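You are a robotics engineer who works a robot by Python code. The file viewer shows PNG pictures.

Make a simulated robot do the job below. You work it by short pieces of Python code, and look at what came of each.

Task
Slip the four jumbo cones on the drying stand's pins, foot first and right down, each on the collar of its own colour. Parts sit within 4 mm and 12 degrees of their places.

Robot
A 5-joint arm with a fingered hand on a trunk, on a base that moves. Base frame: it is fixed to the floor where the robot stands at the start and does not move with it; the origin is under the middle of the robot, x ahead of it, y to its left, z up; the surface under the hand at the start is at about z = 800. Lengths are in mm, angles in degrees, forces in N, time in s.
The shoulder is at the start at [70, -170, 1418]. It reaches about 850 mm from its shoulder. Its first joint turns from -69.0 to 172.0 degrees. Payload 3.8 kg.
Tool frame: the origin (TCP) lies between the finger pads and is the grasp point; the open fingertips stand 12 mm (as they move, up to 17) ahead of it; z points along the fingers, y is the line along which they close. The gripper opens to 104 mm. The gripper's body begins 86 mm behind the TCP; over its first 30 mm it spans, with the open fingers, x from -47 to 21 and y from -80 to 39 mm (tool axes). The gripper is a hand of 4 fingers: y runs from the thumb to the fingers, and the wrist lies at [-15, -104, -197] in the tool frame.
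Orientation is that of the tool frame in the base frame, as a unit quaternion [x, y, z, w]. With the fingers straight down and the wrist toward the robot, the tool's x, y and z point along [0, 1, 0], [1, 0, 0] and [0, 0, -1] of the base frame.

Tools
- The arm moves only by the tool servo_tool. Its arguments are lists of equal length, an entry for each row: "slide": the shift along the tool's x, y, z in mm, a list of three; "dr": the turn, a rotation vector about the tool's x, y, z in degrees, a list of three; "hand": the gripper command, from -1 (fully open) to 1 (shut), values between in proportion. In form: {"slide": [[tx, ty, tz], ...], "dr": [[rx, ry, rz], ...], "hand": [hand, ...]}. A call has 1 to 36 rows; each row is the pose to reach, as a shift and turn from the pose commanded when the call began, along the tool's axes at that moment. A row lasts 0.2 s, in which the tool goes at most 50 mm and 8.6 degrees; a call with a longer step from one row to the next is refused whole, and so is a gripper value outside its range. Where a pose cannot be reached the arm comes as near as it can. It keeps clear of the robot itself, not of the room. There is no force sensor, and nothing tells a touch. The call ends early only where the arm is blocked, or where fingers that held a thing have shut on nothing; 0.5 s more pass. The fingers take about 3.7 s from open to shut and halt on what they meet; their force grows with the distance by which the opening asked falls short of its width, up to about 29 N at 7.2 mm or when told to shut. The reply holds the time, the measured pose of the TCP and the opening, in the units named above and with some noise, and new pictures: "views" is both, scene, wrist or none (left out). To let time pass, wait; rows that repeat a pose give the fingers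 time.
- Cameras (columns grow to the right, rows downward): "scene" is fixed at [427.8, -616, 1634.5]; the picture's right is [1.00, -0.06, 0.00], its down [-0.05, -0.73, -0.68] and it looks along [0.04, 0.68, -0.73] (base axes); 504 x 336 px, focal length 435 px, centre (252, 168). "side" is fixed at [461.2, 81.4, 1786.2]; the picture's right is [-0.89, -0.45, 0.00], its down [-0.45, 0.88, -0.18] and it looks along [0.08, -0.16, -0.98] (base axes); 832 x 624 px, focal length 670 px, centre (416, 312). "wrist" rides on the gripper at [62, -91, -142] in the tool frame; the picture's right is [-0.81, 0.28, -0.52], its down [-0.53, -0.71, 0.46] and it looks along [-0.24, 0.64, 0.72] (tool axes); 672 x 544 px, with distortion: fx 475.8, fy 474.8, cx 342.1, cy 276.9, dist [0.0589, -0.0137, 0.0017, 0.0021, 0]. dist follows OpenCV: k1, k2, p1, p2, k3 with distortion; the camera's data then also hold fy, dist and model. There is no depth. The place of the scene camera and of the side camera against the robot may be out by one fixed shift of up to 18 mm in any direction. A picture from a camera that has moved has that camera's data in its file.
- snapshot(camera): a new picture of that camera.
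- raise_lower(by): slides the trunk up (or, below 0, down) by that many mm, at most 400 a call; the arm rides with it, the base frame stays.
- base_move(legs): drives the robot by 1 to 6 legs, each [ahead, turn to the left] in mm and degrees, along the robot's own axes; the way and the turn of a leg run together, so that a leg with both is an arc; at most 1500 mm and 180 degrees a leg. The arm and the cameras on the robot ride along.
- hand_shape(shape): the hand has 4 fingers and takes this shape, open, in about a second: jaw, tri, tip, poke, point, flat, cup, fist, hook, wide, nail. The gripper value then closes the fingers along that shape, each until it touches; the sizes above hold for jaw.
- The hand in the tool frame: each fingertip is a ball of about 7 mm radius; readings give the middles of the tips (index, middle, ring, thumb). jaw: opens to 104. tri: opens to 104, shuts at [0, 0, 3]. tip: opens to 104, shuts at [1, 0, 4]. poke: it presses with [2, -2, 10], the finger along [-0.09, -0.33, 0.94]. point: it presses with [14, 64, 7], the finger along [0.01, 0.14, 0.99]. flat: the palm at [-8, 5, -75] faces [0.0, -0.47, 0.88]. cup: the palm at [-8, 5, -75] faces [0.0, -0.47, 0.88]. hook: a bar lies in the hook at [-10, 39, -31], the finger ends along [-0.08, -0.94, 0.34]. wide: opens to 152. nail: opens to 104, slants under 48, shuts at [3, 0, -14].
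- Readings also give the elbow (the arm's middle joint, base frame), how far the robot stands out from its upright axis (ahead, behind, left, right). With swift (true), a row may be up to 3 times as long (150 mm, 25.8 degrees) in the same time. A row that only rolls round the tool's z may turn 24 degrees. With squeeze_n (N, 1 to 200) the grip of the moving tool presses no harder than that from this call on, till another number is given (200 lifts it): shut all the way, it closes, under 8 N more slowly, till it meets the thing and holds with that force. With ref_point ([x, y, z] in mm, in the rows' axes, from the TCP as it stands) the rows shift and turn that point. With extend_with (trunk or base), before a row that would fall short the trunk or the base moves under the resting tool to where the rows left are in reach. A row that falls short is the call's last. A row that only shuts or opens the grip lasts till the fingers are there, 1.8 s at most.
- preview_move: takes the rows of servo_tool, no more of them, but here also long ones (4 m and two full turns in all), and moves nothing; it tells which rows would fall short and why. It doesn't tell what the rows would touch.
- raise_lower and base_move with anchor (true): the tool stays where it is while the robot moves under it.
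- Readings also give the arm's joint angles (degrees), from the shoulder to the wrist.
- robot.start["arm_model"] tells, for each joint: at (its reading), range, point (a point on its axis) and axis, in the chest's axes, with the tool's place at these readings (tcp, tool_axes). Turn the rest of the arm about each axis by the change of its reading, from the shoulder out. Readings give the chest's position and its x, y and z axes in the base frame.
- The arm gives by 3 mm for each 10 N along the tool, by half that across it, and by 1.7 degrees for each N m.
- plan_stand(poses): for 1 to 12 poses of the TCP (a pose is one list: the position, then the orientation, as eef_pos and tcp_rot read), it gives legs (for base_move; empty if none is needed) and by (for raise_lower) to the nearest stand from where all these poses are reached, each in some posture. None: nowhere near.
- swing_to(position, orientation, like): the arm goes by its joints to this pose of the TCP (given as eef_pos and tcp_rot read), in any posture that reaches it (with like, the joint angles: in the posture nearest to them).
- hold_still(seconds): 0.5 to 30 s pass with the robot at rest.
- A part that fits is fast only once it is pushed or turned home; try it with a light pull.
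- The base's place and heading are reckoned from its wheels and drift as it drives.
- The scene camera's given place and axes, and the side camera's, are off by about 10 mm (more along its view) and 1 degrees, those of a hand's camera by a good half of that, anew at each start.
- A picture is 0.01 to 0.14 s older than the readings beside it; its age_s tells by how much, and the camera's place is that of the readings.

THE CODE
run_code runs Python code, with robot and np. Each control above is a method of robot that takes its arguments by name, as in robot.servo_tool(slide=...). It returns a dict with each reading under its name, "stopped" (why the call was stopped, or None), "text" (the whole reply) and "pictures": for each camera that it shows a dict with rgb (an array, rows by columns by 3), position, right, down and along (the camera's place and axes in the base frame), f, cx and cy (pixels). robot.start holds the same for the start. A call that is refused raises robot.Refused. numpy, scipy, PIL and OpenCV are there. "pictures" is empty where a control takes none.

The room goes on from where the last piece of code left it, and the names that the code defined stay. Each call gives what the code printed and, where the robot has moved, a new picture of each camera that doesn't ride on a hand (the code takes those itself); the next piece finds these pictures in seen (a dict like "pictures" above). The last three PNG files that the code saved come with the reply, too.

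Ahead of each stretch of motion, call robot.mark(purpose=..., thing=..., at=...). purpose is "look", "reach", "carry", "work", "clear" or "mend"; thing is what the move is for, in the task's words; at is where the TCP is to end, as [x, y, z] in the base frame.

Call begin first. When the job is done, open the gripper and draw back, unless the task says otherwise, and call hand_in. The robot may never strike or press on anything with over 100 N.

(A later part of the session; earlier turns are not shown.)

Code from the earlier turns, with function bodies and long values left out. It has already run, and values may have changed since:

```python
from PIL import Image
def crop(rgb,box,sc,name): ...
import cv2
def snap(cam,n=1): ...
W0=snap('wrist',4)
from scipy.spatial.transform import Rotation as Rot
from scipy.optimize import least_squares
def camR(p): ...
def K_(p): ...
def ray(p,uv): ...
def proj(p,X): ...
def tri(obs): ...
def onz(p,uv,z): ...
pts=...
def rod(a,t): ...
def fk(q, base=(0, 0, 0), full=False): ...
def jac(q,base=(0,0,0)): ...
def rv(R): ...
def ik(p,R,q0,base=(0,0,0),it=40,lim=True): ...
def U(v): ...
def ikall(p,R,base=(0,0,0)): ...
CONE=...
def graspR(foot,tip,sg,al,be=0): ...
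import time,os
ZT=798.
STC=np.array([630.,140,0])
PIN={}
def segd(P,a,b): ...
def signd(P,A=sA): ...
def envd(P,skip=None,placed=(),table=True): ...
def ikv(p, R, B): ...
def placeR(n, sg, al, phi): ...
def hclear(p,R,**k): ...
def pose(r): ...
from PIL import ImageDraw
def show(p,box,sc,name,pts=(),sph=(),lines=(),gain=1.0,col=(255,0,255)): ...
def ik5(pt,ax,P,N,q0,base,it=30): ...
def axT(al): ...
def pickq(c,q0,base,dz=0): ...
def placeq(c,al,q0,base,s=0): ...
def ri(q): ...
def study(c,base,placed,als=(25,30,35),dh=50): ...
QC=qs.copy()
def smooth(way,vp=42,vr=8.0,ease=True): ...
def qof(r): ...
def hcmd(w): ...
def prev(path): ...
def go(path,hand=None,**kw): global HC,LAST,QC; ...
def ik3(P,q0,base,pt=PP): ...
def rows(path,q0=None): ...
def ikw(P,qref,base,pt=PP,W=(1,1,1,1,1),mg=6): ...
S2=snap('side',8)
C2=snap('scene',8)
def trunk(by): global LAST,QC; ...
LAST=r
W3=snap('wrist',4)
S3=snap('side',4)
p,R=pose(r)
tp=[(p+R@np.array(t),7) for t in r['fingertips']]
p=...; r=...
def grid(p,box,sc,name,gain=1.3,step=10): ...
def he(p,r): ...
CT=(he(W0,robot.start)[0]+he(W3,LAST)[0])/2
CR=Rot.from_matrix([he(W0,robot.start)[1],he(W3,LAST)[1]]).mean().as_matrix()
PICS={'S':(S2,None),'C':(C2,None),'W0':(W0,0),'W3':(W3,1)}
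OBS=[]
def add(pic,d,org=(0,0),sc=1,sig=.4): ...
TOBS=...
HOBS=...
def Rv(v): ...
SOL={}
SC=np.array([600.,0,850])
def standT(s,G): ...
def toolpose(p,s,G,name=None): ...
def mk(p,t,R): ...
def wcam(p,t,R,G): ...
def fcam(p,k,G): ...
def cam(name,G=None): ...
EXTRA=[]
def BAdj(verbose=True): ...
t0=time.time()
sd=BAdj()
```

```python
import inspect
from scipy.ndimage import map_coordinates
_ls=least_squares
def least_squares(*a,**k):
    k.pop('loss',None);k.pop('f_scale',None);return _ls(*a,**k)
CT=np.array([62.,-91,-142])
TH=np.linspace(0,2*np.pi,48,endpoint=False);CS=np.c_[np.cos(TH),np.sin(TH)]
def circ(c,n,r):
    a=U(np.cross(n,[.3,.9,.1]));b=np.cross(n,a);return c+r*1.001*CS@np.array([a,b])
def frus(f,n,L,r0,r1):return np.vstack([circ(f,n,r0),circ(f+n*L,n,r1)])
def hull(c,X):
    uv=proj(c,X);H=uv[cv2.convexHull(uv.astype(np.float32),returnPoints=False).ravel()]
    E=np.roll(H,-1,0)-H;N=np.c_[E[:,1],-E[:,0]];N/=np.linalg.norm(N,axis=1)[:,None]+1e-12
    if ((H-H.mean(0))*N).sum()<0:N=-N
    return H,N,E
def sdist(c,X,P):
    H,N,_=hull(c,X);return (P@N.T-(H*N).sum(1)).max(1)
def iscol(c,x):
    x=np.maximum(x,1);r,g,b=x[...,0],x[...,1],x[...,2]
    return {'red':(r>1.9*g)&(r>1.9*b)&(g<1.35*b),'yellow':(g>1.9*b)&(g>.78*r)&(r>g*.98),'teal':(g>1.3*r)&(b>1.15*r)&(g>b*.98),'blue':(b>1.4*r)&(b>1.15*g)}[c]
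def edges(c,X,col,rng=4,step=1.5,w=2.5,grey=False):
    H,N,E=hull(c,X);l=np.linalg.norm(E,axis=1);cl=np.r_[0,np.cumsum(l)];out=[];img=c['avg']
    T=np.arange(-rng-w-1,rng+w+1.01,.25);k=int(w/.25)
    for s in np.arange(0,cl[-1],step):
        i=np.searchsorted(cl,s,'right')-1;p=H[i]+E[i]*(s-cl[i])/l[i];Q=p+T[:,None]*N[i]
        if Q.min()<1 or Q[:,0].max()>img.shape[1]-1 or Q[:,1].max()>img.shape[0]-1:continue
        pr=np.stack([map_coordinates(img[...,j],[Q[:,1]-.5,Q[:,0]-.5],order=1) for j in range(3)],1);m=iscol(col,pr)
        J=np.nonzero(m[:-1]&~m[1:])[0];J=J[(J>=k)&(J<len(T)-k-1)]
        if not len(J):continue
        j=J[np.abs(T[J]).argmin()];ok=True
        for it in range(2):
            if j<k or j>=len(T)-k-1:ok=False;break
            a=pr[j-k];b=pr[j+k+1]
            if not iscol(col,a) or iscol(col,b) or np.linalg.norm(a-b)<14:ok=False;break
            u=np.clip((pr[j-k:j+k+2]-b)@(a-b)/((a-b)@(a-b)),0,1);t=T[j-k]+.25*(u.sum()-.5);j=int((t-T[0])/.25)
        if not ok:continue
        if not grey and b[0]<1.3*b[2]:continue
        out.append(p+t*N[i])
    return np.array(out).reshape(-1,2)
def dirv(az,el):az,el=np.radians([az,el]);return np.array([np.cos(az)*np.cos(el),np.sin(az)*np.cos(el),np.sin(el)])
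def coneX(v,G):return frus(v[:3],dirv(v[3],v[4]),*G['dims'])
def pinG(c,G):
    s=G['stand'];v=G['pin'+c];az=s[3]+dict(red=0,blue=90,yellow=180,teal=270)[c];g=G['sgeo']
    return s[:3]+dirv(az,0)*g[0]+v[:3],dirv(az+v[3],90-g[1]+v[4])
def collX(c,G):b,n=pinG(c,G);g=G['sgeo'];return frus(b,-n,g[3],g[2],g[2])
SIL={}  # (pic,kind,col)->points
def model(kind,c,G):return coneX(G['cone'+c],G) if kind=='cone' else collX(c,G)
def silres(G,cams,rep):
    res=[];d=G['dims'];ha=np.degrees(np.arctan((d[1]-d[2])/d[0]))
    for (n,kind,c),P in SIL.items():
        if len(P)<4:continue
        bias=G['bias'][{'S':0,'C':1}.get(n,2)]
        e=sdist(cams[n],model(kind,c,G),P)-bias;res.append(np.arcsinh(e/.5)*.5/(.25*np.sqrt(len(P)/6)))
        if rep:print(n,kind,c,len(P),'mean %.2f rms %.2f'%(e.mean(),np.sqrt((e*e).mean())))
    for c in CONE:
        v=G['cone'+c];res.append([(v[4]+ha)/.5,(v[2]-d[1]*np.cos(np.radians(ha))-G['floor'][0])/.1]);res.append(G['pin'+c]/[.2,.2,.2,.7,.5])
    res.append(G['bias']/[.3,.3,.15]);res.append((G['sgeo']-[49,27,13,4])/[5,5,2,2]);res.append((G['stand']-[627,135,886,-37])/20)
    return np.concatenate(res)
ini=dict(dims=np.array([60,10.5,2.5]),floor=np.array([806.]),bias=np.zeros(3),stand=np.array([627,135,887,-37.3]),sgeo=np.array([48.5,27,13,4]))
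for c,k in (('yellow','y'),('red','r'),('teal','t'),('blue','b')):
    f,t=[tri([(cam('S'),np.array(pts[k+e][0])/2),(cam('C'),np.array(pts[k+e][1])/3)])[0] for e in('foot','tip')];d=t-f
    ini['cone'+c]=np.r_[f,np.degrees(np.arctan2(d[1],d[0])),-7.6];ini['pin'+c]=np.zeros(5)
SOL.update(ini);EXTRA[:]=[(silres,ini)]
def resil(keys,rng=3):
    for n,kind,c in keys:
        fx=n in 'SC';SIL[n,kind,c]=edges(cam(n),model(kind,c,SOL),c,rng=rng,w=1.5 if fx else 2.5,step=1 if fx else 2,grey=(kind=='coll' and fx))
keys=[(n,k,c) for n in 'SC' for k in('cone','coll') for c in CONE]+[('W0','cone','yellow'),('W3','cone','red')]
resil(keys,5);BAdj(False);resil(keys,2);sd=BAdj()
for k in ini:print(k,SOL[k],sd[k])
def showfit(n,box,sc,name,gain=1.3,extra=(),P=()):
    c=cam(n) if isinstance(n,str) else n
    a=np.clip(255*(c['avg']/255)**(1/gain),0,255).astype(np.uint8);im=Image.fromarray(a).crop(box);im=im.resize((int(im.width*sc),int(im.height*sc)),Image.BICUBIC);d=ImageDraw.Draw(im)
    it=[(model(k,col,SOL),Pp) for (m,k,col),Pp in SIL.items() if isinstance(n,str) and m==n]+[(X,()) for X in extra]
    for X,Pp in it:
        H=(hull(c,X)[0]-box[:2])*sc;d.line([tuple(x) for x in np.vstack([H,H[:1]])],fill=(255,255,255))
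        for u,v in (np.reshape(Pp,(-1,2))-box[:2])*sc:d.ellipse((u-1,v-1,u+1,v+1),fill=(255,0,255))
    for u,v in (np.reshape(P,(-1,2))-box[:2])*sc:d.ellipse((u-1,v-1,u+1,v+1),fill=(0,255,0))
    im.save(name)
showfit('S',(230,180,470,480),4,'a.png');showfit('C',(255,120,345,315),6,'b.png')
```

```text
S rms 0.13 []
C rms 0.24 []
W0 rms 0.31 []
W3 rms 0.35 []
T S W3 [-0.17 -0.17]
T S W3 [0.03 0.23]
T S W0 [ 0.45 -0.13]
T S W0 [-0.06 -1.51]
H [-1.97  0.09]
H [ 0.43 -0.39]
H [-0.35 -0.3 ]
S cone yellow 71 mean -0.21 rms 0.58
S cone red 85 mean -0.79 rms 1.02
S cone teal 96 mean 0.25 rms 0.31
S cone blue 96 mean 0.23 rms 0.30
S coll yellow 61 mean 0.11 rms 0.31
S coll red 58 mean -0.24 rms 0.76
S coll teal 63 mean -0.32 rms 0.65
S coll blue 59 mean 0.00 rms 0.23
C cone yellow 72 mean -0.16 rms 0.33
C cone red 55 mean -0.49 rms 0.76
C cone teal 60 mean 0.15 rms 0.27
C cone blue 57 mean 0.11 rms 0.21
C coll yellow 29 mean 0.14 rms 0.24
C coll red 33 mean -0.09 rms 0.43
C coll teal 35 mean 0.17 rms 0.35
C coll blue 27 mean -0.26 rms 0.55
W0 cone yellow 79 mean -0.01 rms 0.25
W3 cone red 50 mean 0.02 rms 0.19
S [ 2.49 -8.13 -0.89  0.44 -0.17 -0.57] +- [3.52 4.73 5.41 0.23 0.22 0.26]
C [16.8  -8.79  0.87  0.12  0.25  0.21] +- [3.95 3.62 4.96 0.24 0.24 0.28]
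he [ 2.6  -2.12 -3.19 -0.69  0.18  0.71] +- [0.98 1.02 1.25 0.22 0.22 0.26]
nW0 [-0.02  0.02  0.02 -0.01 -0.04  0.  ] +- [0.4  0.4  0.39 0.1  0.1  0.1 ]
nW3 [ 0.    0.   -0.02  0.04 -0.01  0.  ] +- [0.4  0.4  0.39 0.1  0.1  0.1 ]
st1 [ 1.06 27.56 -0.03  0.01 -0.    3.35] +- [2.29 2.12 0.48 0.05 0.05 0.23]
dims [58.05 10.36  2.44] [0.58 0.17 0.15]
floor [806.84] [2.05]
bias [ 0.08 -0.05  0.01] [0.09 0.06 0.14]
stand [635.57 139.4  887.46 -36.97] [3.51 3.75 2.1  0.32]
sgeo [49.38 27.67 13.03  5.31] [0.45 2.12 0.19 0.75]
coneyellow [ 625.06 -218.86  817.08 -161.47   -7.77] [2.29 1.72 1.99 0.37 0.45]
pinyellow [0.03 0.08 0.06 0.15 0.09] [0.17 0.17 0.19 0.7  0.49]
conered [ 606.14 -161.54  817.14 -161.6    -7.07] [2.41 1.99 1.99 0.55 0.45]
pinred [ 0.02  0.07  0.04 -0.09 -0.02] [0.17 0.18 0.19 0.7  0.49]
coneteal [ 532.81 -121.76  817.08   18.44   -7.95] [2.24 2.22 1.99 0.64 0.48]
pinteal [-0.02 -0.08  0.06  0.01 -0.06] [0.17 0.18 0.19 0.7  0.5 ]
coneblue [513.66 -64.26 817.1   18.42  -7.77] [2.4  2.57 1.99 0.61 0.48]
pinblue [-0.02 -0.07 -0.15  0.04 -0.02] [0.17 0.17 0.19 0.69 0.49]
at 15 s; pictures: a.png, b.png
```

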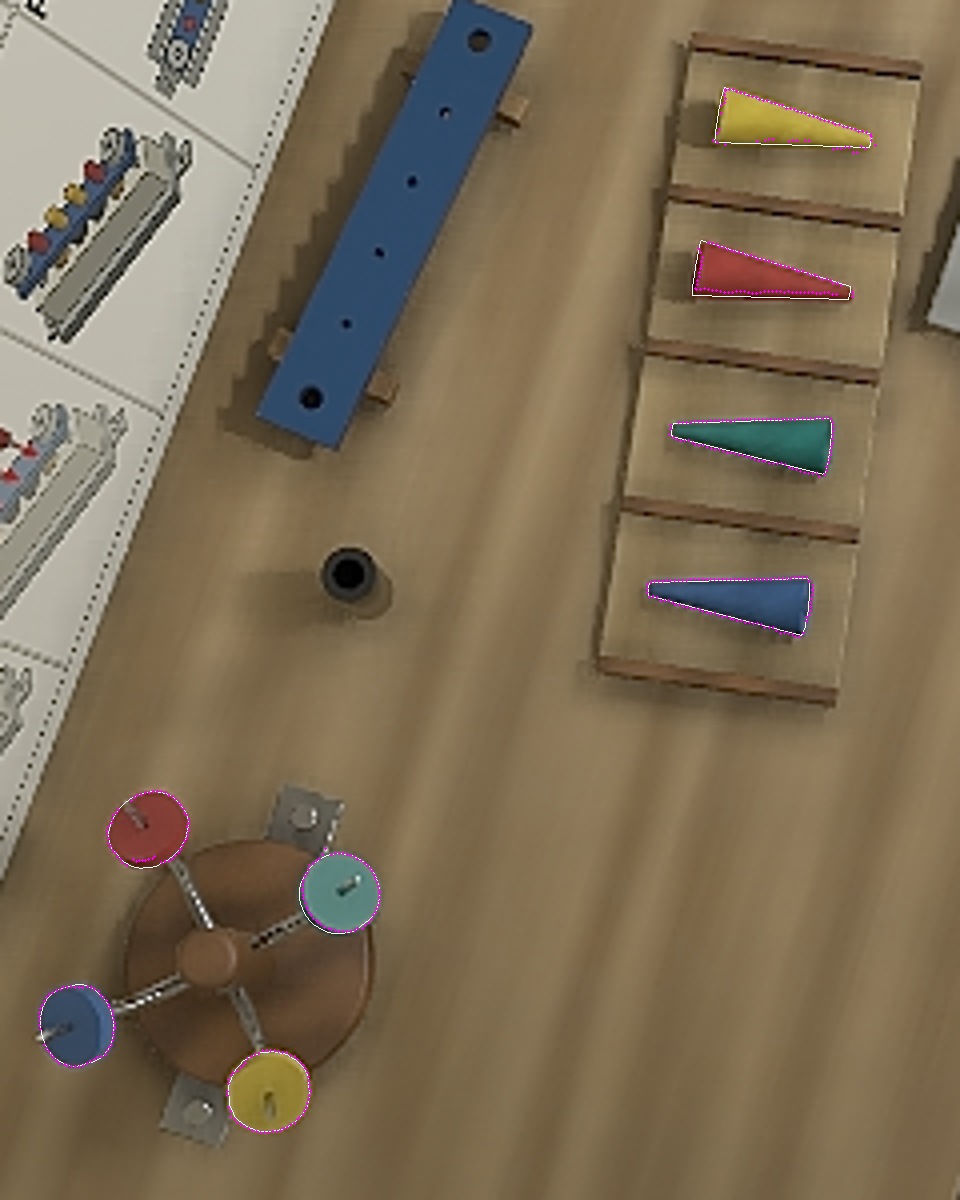

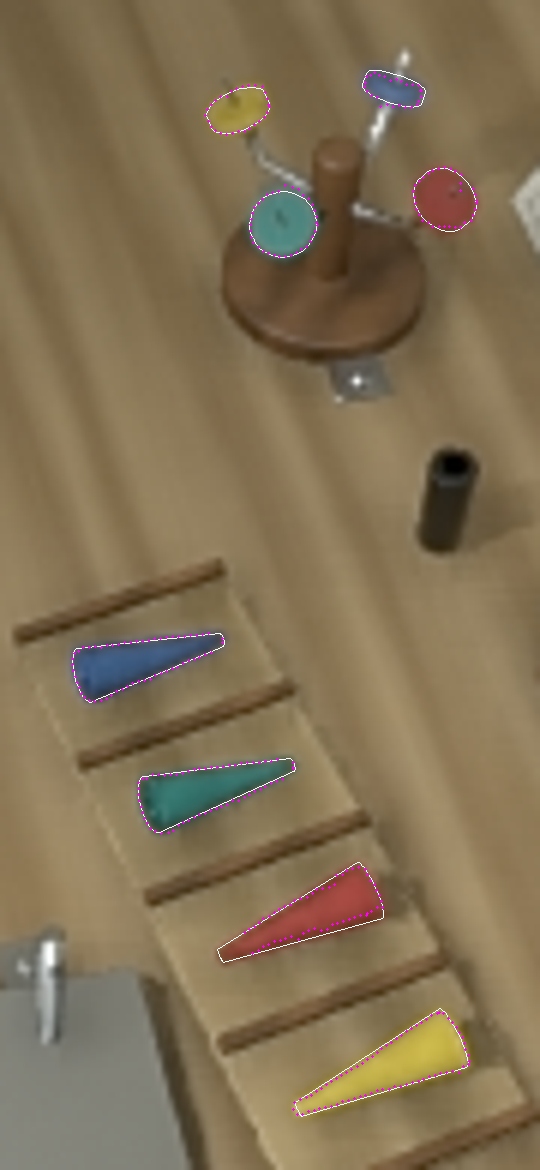

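```python
def edges(c,X,col,rng=4,step=1.5,w=2.5,grey=False):
    H,N,E=hull(c,X);l=np.linalg.norm(E,axis=1);cl=np.r_[0,np.cumsum(l)];out=[];img=c['avg']
    T=np.arange(-rng-w-1,rng+w+1.01,.25);k=int(w/.25)
    for s in np.arange(0,cl[-1],step):
        i=np.searchsorted(cl,s,'right')-1;p=H[i]+E[i]*(s-cl[i])/l[i];Q=p+T[:,None]*N[i]
        if Q.min()<1 or Q[:,0].max()>img.shape[1]-1 or Q[:,1].max()>img.shape[0]-1:continue
        pr=np.stack([map_coordinates(img[...,j],[Q[:,1]-.5,Q[:,0]-.5],order=1) for j in range(3)],1);m=iscol(col,pr);ch=(pr+2)/(pr+2).sum(1)[:,None]
        J=np.nonzero(m[:-1]&~m[1:])[0];J=J[(J>=k)&(J<len(T)-k-1)]
        if not len(J):continue
        j=J[np.abs(T[J]).argmin()];ok=True
        for it in range(3):
            if j<k or j>=len(T)-k-1:ok=False;break
            a=pr[j-k];b=pr[j+k+1];ca=ch[j-k];cb=ch[j+k+1]
            if not iscol(col,a) or iscol(col,b) or np.linalg.norm(ca-cb)<.05:ok=False;break
            u=np.clip((ch[j-k:j+k+2]-cb)@(ca-cb)/((ca-cb)@(ca-cb)),0,1);u=u/a.sum()/(u/a.sum()+(1-u)/max(b.sum(),1));t=T[j-k]+.25*(u.sum()-.5);j=int((t-T[0])/.25)
        if not ok:continue
        if not grey and b[0]<1.3*b[2]:continue
        out.append(p+t*N[i])
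    return np.array(out).reshape(-1,2)
resil(keys,2);sd=BAdj(False)
for k in ('dims','floor','conered','stand','sgeo','he','st1'):print(k,SOL[k],sd[k])
ST=1;CH={1:(np.array(LAST['chest position']),np.array(LAST['chest axes']))}
def baseW():
    c,A=CH[ST];Rs,ts=standT(ST,SOL);c=c+A[2]*(850-c[2]);p=Rs@c+ts;x=Rs@A[0];return (p[0],p[1],np.degrees(np.arctan2(x[1],x[0])))
BW=baseW();t,R=toolpose(*PICS['W3'],SOL,'W3');print(BW,t-fk(QC,BW)[0],np.degrees(rv(R@fk(QC,BW)[1].T)))
PP=np.array([0,-.4,3.5]);GS=19.
def upd():
    global ZT,STC,BW
    ZT=SOL['floor'][0]-3;STC=np.r_[SOL['stand'][:2],0];BW=baseW()
    for c in CONE:
        v=SOL['cone'+c];CONE[c]=(v[:3],v[:3]+dirv(*v[3:])*SOL['dims'][0]);PIN[c]=pinG(c,SOL)
upd()
def corr(name):
    # local model error at the picture 'name' taken at the present command
    t,R=toolpose(*PICS[name],SOL,name);p,Rf=fk(QC,BW);return t-p,R@Rf.T
NOC=(np.zeros(3),np.eye(3))
def pickq(c,q0,base,dz=0,co=NOC):
    f,t=CONE[c];P=f+U(t-f)*GS+[0,0,dz];R=graspR(f,t,-1,0)
    q,e=ik5(PP,np.array([0,1.,0]),P-co[0],co[1].T@R[:,1],np.r_[q0[:5],q0[5] if len(q0)>5 else QC[5]],base);Rq=fk(q,base)[1]
    return q,e,np.degrees(np.arctan2(Rq[:,2]@R[:,0],-Rq[2,2]))
for c,qa,qb in (('red',[-50,36,80,-65,-163],[-25,55,75,-55,50]),('yellow',[-55,36,75,-60,-160],[-45,60,70,25,-38])):
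    q,e,al=pickq(c,qa,BW);q2,_,a2_=pickq(c,q,BW,22);qq,e_,ph=placeq(c,al,qb+[QC[5]],BW);q3,e3,p3=placeq(c,al,qq,BW,35)
    print('  ',c,ri(q),'al %.0f clr %.0f'%(al,hclear(*fk(q,BW))),ri(q2),'| place',ri(qq[:5]),'e %.0f phi %.0f'%(e_,ph),ri(q3[:5]),'e %.0f phi %.0f'%(e3,p3))
q,e,al=pickq('red',[-50,36,80,-65,-163],BW,22,corr('W3'));path=smooth([q],vp=30,vr=6);print(len(path),prev(path),[round(hclear(*fk(x,BW))) for x in path])
```

```text
dims [58.35 10.97  3.36] [0.59 0.17 0.15]
floor [805.7] [2.04]
conered [ 606.29 -161.43  816.56 -161.81   -7.52] [2.4  1.99 1.97 0.52 0.42]
stand [635.36 139.45 886.12 -36.94] [3.51 3.75 2.08 0.31]
sgeo [49.57 29.48 13.21  6.19] [0.46 2.15 0.19 0.76]
he [ 2.55 -2.42 -2.52 -0.81  0.08  0.57] [0.98 1.03 1.24 0.23 0.22 0.26]
st1 [ 1.13 27.87 -0.02  0.01 -0.    3.33] [2.28 2.13 0.48 0.05 0.05 0.23]
(np.float64(16.148901271176022), np.float64(-159.36547661358765), np.float64(94.96074725806079)) [-0.6   1.1  -0.58] [ 0.09 -0.03 -0.2 ]
   red [-44, 34, 71, -65, -166, 1448] al 33 clr 15 [-48, 36, 77, -68, -163, 1448] | place [-28, 54, 71, -47, 56] e 0 phi 141 [-39, 62, 77, -45, 67] e 0 phi 145
   yellow [-48, 34, 65, -55, -165, 1448] al 32 clr 12 [-53, 36, 72, -59, -161, 1448] | place [-38, 54, 69, 17, -43] e 0 phi 242 [-45, 62, 75, 18, -37] e 0 phi 249
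5 every row is in reach [72, 54, 37, 24, 20]
at 15 s; pictures: scene, side
```

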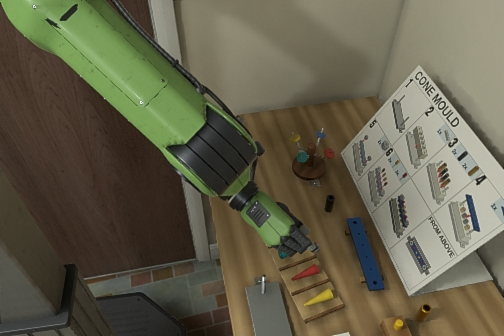

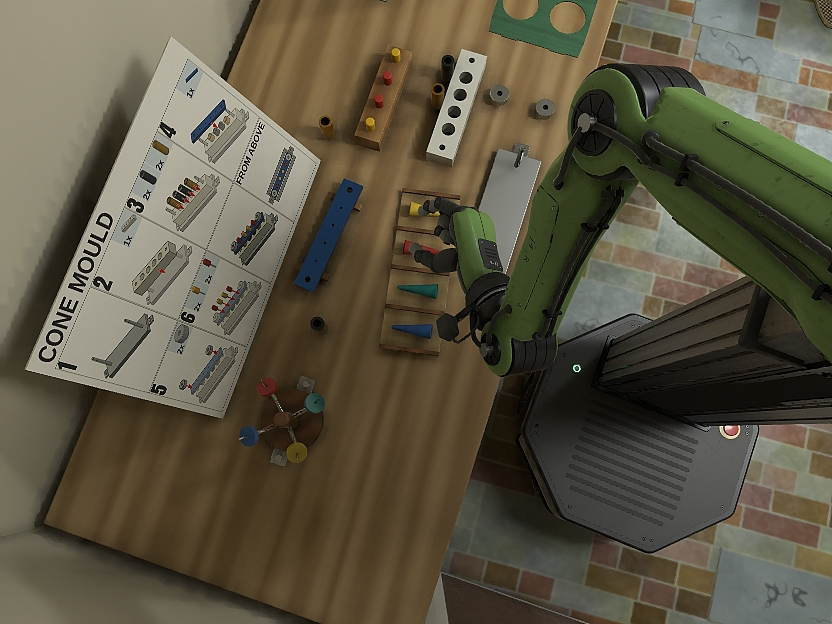

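```python
def odo(P):Rs,ts=standT(ST,SOL);return (Rs.T@(P-ts)).round(1).tolist()
def mark(pu,th,q):robot.mark(purpose=pu,thing=th,at=odo(fk(q,BW)[0]))
FIX={};QAT={}
def look(name,n=3):
    PICS[name]=(snap('wrist',n),ST);FIX[name]={'S':snap('side',n),'C':snap('scene',n),'r':LAST};QAT[name]=QC.copy()
    t,R=pose(LAST);print('cam in tool',he(PICS[name][0],LAST)[0],np.degrees(rv(he(PICS[name][0],LAST)[1]@CR.T)))
mark('reach','red jumbo cone',pickq('red',q,BW)[0])
r=go(path);look('W4')
t,R=toolpose(*PICS['W4'],SOL);tp=[(t+R@np.array(x),7) for x in np.array(r['fingertips'])[[0,3]]]
FE=[k for k in SOL if len(SOL[k])==3 and k not in('dims','bias')]
show(cam('W4'),(0,0,672,544),2,'a.png',sph=tp,pts=[SOL[k] for k in FE if (SOL[k]-cam('W4')['position'])@cam('W4')['along']>100],lines=[circ(CONE['red'][0],U(CONE['red'][1]-CONE['red'][0]),10.5)],gain=1.3)
show(fcam(FIX['W4']['S'],'S',SOL),(385,205,475,295),12,'b.png',sph=tp,gain=1.3)
show(fcam(FIX['W4']['C'],'C',SOL),(240,220,350,320),10,'c.png',sph=tp,gain=1.3)
```

```text
stopped None t 16.8 pos [573.9, -193.6, 839.6] w 32.6 tips [0.1, 24.2, 3.7] [0.0, -25.0, 3.1] 
  dq [-0.08  0.07  0.24 -0.33  0.18 -1.1 ]
cam in tool [  63.42  -90.11 -141.  ] [ 0.06 -0.14  0.12]
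at 17 s; pictures: scene, side, a.png, b.png, c.png
```

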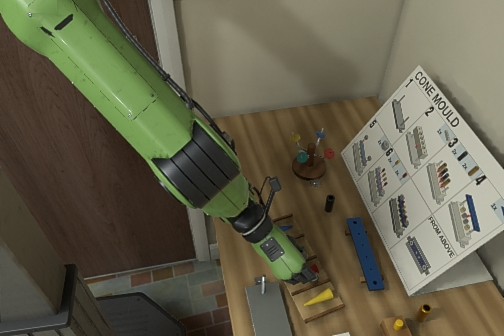

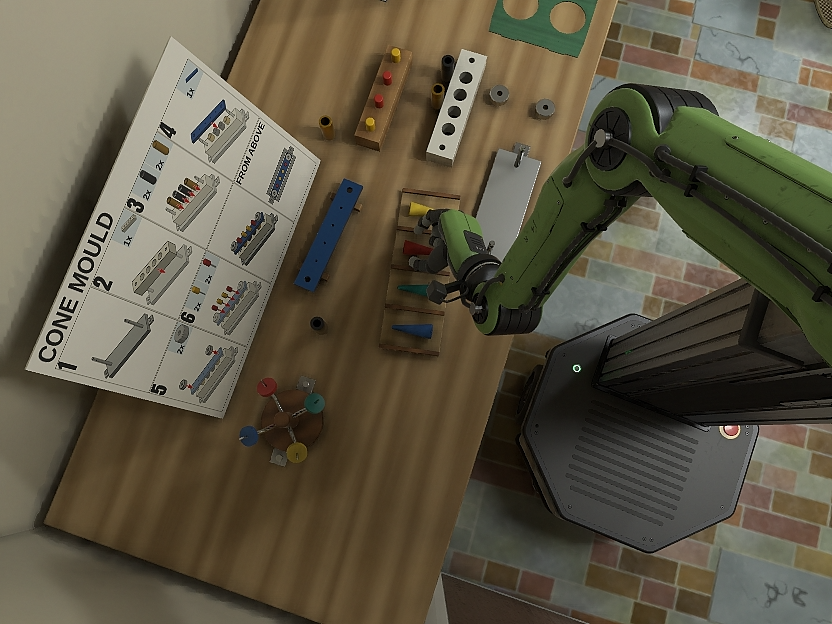

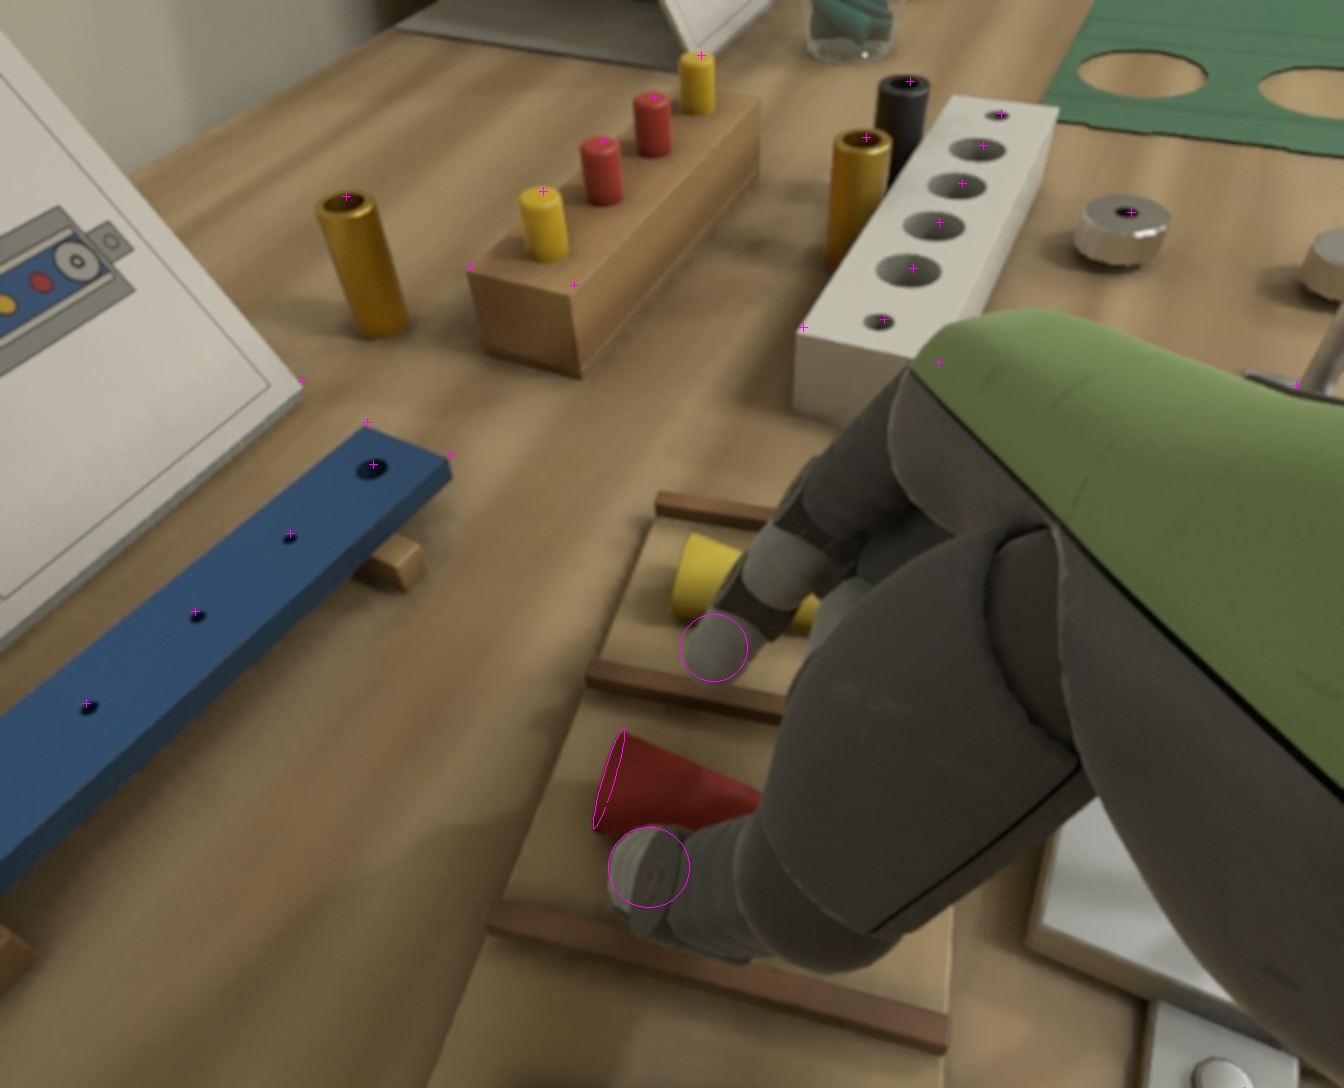

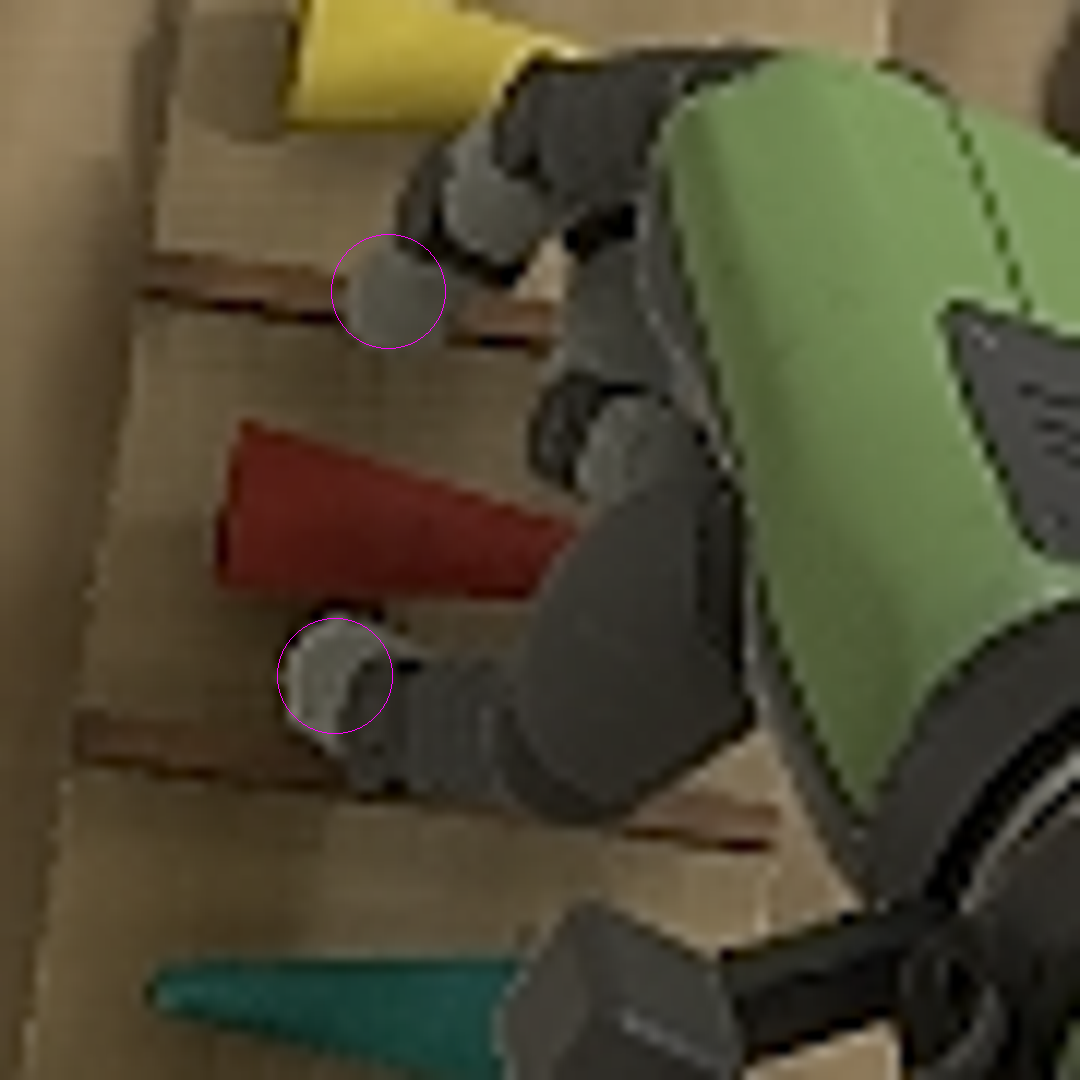

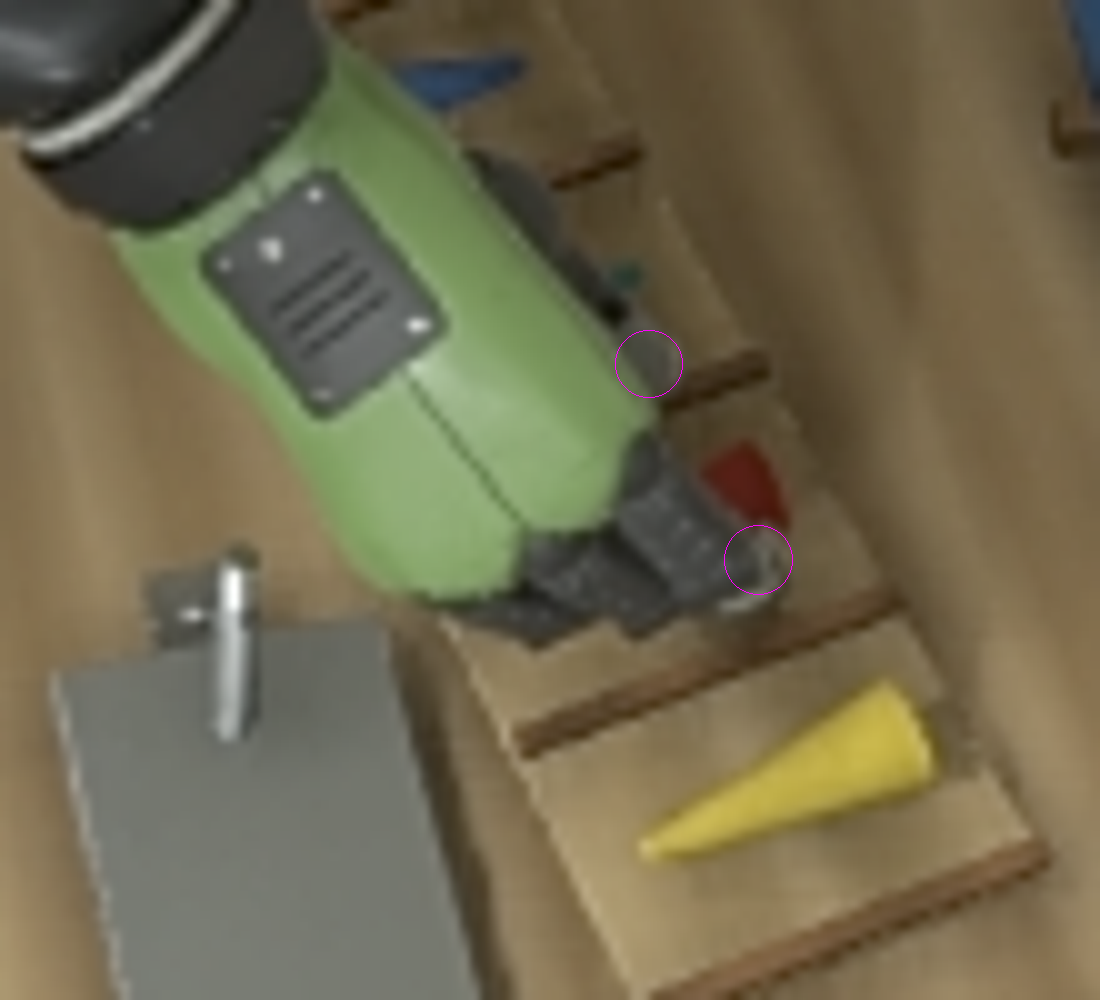

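```python
add('W4',dict(brass=(345,203),p1=(540,195),p2=(600,145),p3=(651,100),p4=(697,58),h1=(372,468.5),h2=(290,538),h3=(197,616),h4=(89,708),w1=(879,322),w2=(909,270.5),w3=(934,226),w4=(957,185.5),w5=(978,149),w6=(997,116),br2=(862,139),bk2=(904,82),nut1=(1126,213),sbr=(301,385),k1=(469,273),k2=(572,293),b1=(365,425),b2=(448,459),wc1=(797,331)),(0,0),2,.7)
TOBS+=[('S','W4',[0.1,24.2,3.7],np.array([385,205])+np.array([395,297])/12,.4),('S','W4',[0,-25,3.1],np.array([385,205])+np.array([341,673])/12,.4)]
READ={'W0':robot.start,'W3':None,'W4':LAST}
READ['W3']=dict(eef_pos=[569.0,-189.4,935.5],tcp_rot=[0.912,0.124,0.38,0.09])
def fuse(p,r):
    t,R=pose(r);Rc=camR(p)@CR.T;p['tp']=(.7*t+.3*(p['position']-Rc@CT),Rot.from_matrix([R,Rc]).mean().as_matrix())
for n in READ:fuse(PICS[n][0],READ[n])
def toolpose(p,s,G,name=None):
    t,R=p['tp']
    if name and 'n'+name in G: v=G['n'+name];R=Rv(v[3:])@R;t=t+v[:3]*1.4
    Rs,ts=standT(s,G);return Rs@t+ts,Rs@R
def look(name,n=3):
    PICS[name]=(snap('wrist',n),ST);FIX[name]={'S':snap('side',n),'C':snap('scene',n),'r':LAST};QAT[name]=QC.copy();fuse(PICS[name][0],LAST)
def resil(keys,rng=3):
    for n,kind,c in keys:
        fx=n in 'SC';SIL[n,kind,c]=edges(cam(n),model(kind,c,SOL),c,rng=rng,w=1.5 if fx else 3,step=1 if fx else 2,grey=(kind=='coll' and fx))
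resil([('W4','cone','red'),('W4','cone','yellow')],4);sd=BAdj();upd()
for k in ('dims','floor','conered','stand','sgeo','bias'):print(k,SOL[k],sd[k])
t,R=toolpose(*PICS['W4'],SOL,'W4');f,tt=CONE['red'];print('pinch - grip point',t+R@PP-(f+U(tt-f)*GS),corr('W4')[0])
showfit('W4',(270,240,430,440),6,'a.png')
```

```text
S rms 0.13 []
C rms 0.24 []
W0 rms 0.34 []
W3 rms 0.41 []
W4 rms 0.21 []
T S W3 [-0.22 -0.18]
T S W3 [-0.1   0.01]
T S W0 [-0.06 -0.06]
T S W0 [ 0.05 -1.37]
T S W4 [ 0.26 -0.17]
T S W4 [0.19 0.44]
H [-2.46 -0.02]
H [-0.32 -0.89]
H [-0.69 -0.28]
S cone yellow 88 mean 0.74 rms 0.80
S cone red 60 mean -0.09 rms 0.15
S cone teal 95 mean -0.18 rms 0.25
S cone blue 97 mean -0.11 rms 0.19
S coll yellow 58 mean 0.47 rms 0.74
S coll red 49 mean 0.02 rms 0.13
S coll teal 63 mean -0.18 rms 0.26
S coll blue 59 mean -0.03 rms 0.14
C cone yellow 69 mean 0.90 rms 0.99
C cone red 55 mean 0.03 rms 0.17
C cone teal 59 mean -0.28 rms 0.36
C cone blue 58 mean -0.16 rms 0.25
C coll yellow 29 mean 0.05 rms 0.70
C coll red 33 mean -0.06 rms 0.54
C coll teal 35 mean 0.01 rms 0.20
C coll blue 26 mean -0.09 rms 0.32
W0 cone yellow 79 mean 0.05 rms 0.26
W3 cone red 48 mean 0.01 rms 0.11
W4 cone red 12 mean -0.09 rms 0.39
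W4 cone yellow 40 mean -0.81 rms 2.10
S [ 4.44 -2.04  1.79  0.24  0.04 -0.61] +- [3.25 4.05 4.41 0.21 0.19 0.24]
C [16.86 -7.66  3.63 -0.    0.36  0.22] +- [4.01 3.56 4.3  0.24 0.23 0.26]
he [ 2.75 -2.17 -3.84 -0.56  0.08  0.65] +- [0.78 0.76 1.   0.18 0.16 0.23]
nW0 [-0.04  0.01  0.01 -0.01 -0.05  0.  ] +- [0.4  0.4  0.38 0.09 0.09 0.1 ]
nW3 [-0.12  0.08 -0.11 -0.02 -0.01  0.04] +- [0.32 0.32 0.33 0.09 0.09 0.08]
st1 [ 0.75 29.55 -0.01  0.01  0.    3.14] +- [2.07 1.71 0.48 0.05 0.05 0.17]
nW4 [ 0.12 -0.07  0.1   0.05  0.02 -0.03] +- [0.32 0.32 0.35 0.08 0.09 0.08]
dims [58.7  10.93  3.34] [0.52 0.16 0.15]
floor [803.73] [1.53]
conered [ 605.58 -159.9   814.55 -161.98   -7.6 ] [2.14 1.66 1.47 0.48 0.39]
stand [635.17 142.77 884.47 -36.98] [3.18 2.91 1.69 0.29]
sgeo [49.85 29.52 13.23  6.16] [0.41 2.16 0.18 0.76]
bias [-0.   -0.13  0.04] [0.09 0.06 0.14]
pinch - grip point [-0.01  1.38 24.71] [-0.29  2.35  0.08]
at 17 s; pictures: a.png
```

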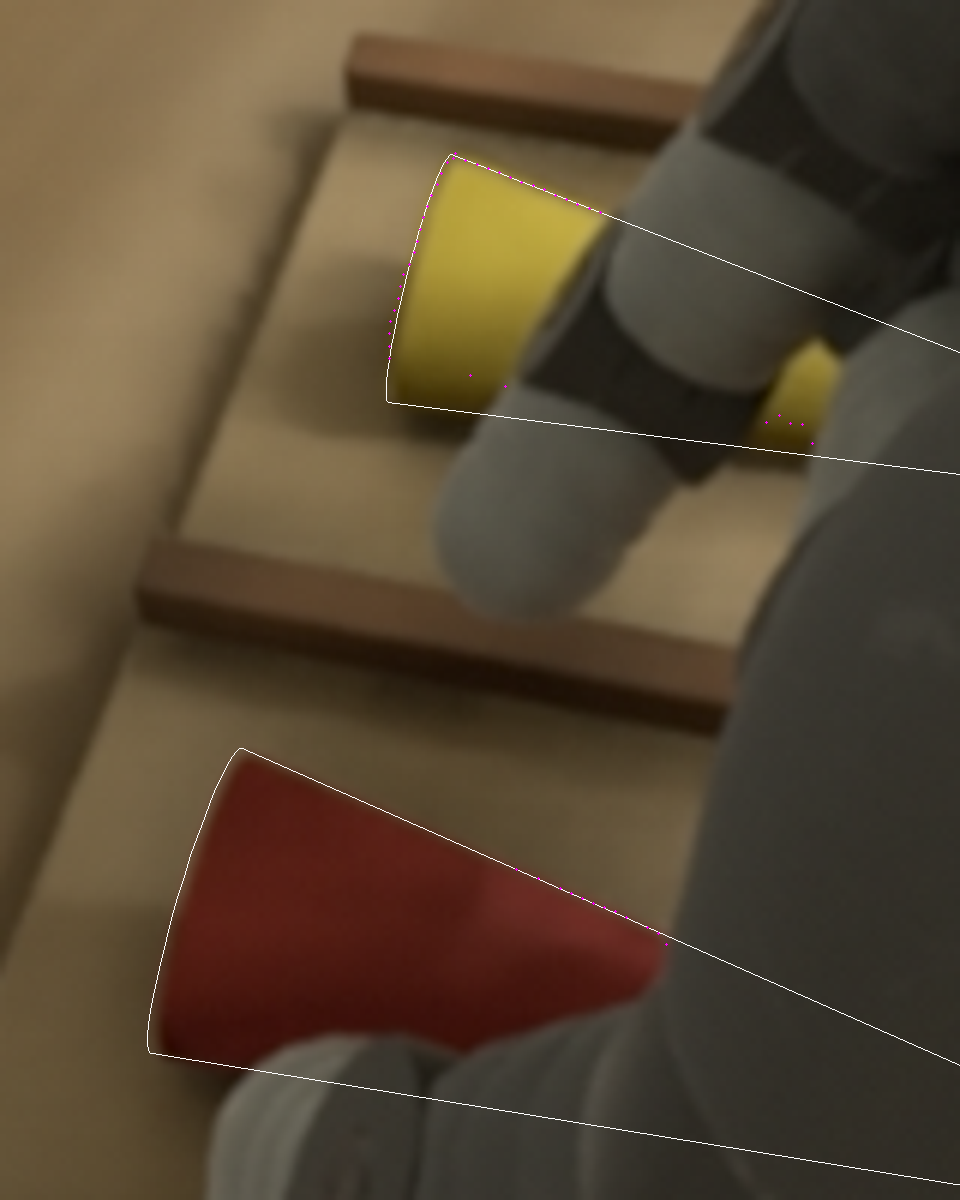

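```python
from scipy.ndimage import gaussian_filter1d
def iscol(c,x):
    x=np.maximum(x,1);r,g,b=x[...,0],x[...,1],x[...,2]
    return {'red':(r>1.9*g)&(r>1.9*b),'yellow':(g>2.0*b)&(g>.74*r)&(r>g*.98),'teal':(g>1.25*r)&(b>1.05*r)&(g>b*.98),'blue':(b>1.35*r)&(b>1.1*g)}[c]
def edges(c,X,col,rng=4,step=1.5,w=2.5,grey=False):
    H,N,E=hull(c,X);l=np.linalg.norm(E,axis=1);cl=np.r_[0,np.cumsum(l)];out=[];img=c['avg']
    T=np.arange(-rng-2*w-1,rng+2*w+1.01,.25);k=int(w/.25)
    for s in np.arange(0,cl[-1],step):
        i=np.searchsorted(cl,s,'right')-1;p=H[i]+E[i]*(s-cl[i])/l[i];Q=p+T[:,None]*N[i]
        if Q.min()<1 or Q[:,0].max()>img.shape[1]-1 or Q[:,1].max()>img.shape[0]-1:continue
        pr=np.stack([map_coordinates(img[...,j],[Q[:,1]-.5,Q[:,0]-.5],order=1) for j in range(3)],1);m=iscol(col,pr)
        J=np.nonzero(m[:-1]&~m[1:])[0];J=J[(J>=2*k)&(J<len(T)-2*k-1)]
        if not len(J):continue
        j=J[np.abs(T[J]).argmin()];g=np.linalg.norm(gaussian_filter1d(pr,2.2,axis=0,order=1),axis=1)*4
        kk=int(k*.8);a=g[j-kk:j+kk+2].argmax()
        if a==0 or a==2*kk+1:continue
        j=j-kk+a;A,B_=pr[j-k],pr[j+k]
        if g[j]<5 or not iscol(col,A) or iscol(col,B_) or g[j]<1.5*max(g[j-k],g[j+k]):continue
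        if not grey and B_[0]<1.3*B_[2]:continue
        out.append(p+(T[j]+.125*(g[j-1]-g[j+1])/(g[j-1]-2*g[j]+g[j+1]))*N[i])
    return np.array(out).reshape(-1,2)
resil(list(SIL),2);sd=BAdj();upd()
for k in ('dims','floor','conered','stand','sgeo','bias'):print(k,SOL[k],sd[k])
t,R=toolpose(*PICS['W4'],SOL,'W4');f,tt=CONE['red'];print('pinch - grip point',t+R@PP-(f+U(tt-f)*GS),corr('W4')[0])
showfit('W4',(270,240,430,440),6,'a.png');showfit('S',(380,185,470,350),7,'b.png')
```

```text
S rms 0.13 []
C rms 0.22 []
W0 rms 0.32 []
W3 rms 0.44 []
W4 rms 0.21 []
T S W3 [-0.11 -0.2 ]
T S W3 [-0.01  0.08]
T S W0 [ 0.26 -0.18]
T S W0 [ 0.14 -1.55]
T S W4 [ 0.08 -0.25]
T S W4 [-0.03  0.41]
H [-2.16  0.32]
H [ 0.22 -0.91]
H [-0.52  0.24]
S cone yellow 16 mean -0.07 rms 0.18
S cone red 72 mean 0.05 rms 0.20
S cone teal 81 mean -0.02 rms 0.17
S cone blue 76 mean 0.01 rms 0.17
S coll yellow 50 mean 0.15 rms 0.20
S coll red 57 mean -0.01 rms 0.17
S coll teal 55 mean -0.30 rms 0.61
S coll blue 48 mean 0.00 rms 0.17
C cone yellow 11 mean -0.14 rms 0.31
C cone red 45 mean 0.08 rms 0.15
C cone teal 47 mean 0.04 rms 0.21
C cone blue 45 mean 0.02 rms 0.19
C coll yellow 24 mean 0.02 rms 0.16
C coll red 26 mean 0.03 rms 0.19
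C coll teal 31 mean 0.01 rms 0.22
C coll blue 15 mean -0.15 rms 0.47
W0 cone yellow 49 mean -0.19 rms 0.47
W3 cone red 46 mean 0.04 rms 0.24
W4 cone red 70 mean 0.03 rms 0.26
W4 cone yellow 26 mean -0.02 rms 0.14
S [ 4.3  -2.57 -0.25  0.21  0.02 -0.61] +- [3.15 3.98 4.38 0.2  0.18 0.24]
C [16.88 -0.91  6.21 -0.37  0.42  0.11] +- [3.72 3.54 4.23 0.24 0.22 0.26]
he [ 2.98 -2.71 -4.06 -0.66  0.1   0.62] +- [0.76 0.76 1.   0.18 0.16 0.23]
nW0 [-0.04 -0.    0.   -0.05 -0.04  0.  ] +- [0.4  0.4  0.37 0.09 0.09 0.1 ]
nW3 [-0.29  0.1  -0.08 -0.03 -0.03  0.06] +- [0.31 0.32 0.33 0.09 0.09 0.08]
st1 [ 0.85 29.03 -0.01  0.01 -0.01  3.11] +- [2.06 1.7  0.48 0.05 0.05 0.17]
nW4 [ 0.29 -0.09  0.07  0.05  0.01 -0.06] +- [0.31 0.32 0.35 0.08 0.09 0.08]
dims [58.65 10.71  2.71] [0.5  0.15 0.17]
floor [805.47] [1.51]
conered [ 604.98 -159.88  816.1  -161.52   -7.34] [2.12 1.65 1.46 0.42 0.37]
stand [634.89 141.45 885.31 -37.08] [3.16 2.89 1.68 0.29]
sgeo [49.5  28.1  13.01  5.78] [0.39 2.13 0.18 0.72]
bias [ 0.13  0.01 -0.02] [0.09 0.06 0.14]
pinch - grip point [ 0.81  0.98 23.04] [-0.05  2.33  0.05]
at 17 s; pictures: a.png, b.png
```

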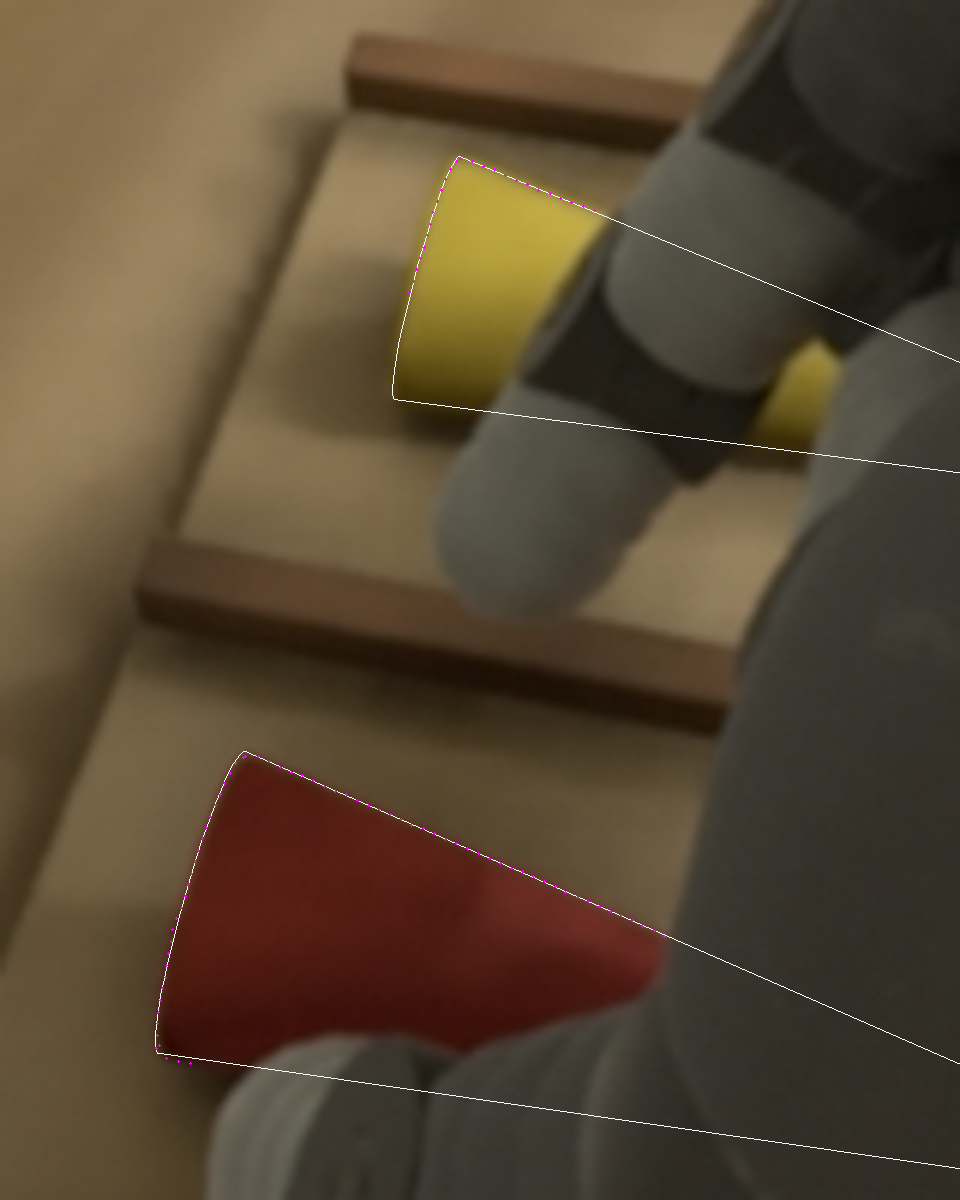

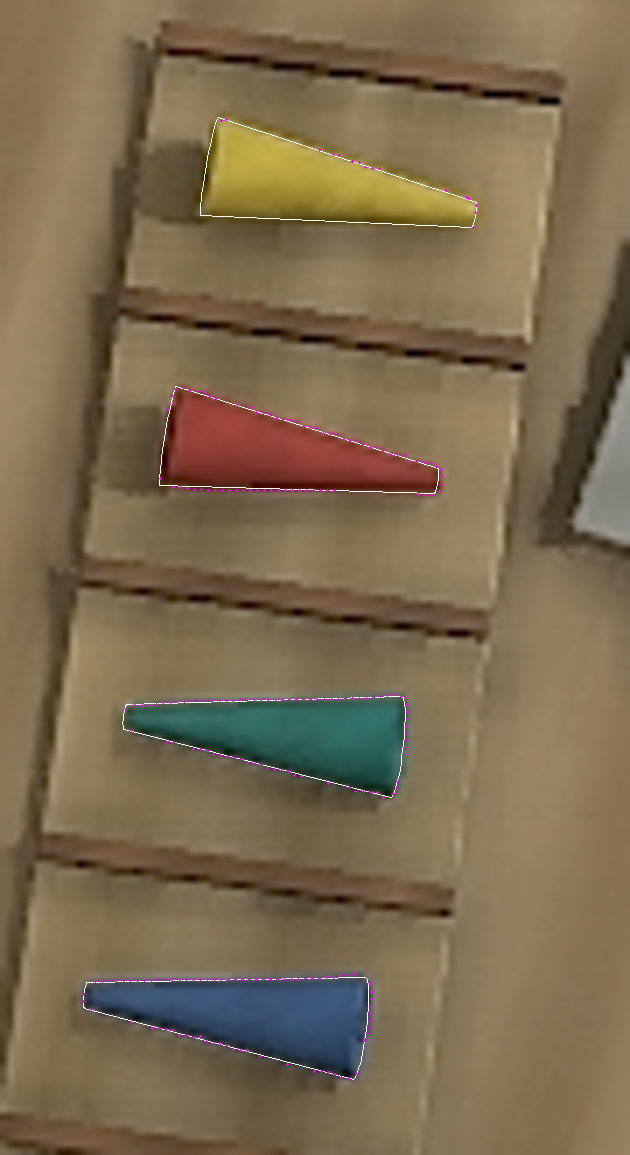

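```python
GS=17.
co=corr('W4');path=[pickq('red',QC,BW,dz,co)[0] for dz in (19,13,7,2.5,0.7)]
print(prev(path),[round(hclear(*fk(x,BW))) for x in path])
r=go(path,hand=hcmd(24));look('W5')
t,R=toolpose(*PICS['W5'],SOL);tp=[(t+R@np.array(x),7) for x in np.array(r['fingertips'])[[0,3]]]
f,tt=CONE['red'];print('pinch - grip point',t+R@PP-(f+U(tt-f)*GS))
def vis(n):c=cam(n);return [SOL[k] for k in FE if U(SOL[k]-c['position'])@c['along']>.7]
show(cam('W5'),(0,0,672,544),2,'a.png',sph=tp,pts=vis('W5'),lines=[circ(CONE['red'][0],U(CONE['red'][1]-CONE['red'][0]),10.7)],gain=1.3)
show(fcam(FIX['W5']['S'],'S',SOL),(385,205,475,295),12,'b.png',sph=tp,gain=1.3)
```

```text
every row is in reach [19, 18, 17, 16, 15]
stopped None t 18.1 pos [575.4, -195.3, 817.4] w 25.4 tips [-0.1, 19.4, 3.7] [1.3, -20.1, 3.2] 
  dq [-0.05  0.06  0.22 -0.51  0.1  -0.5 ]
pinch - grip point [-0.72 -0.88  0.75]
at 18 s; pictures: scene, side, a.png, b.png
```

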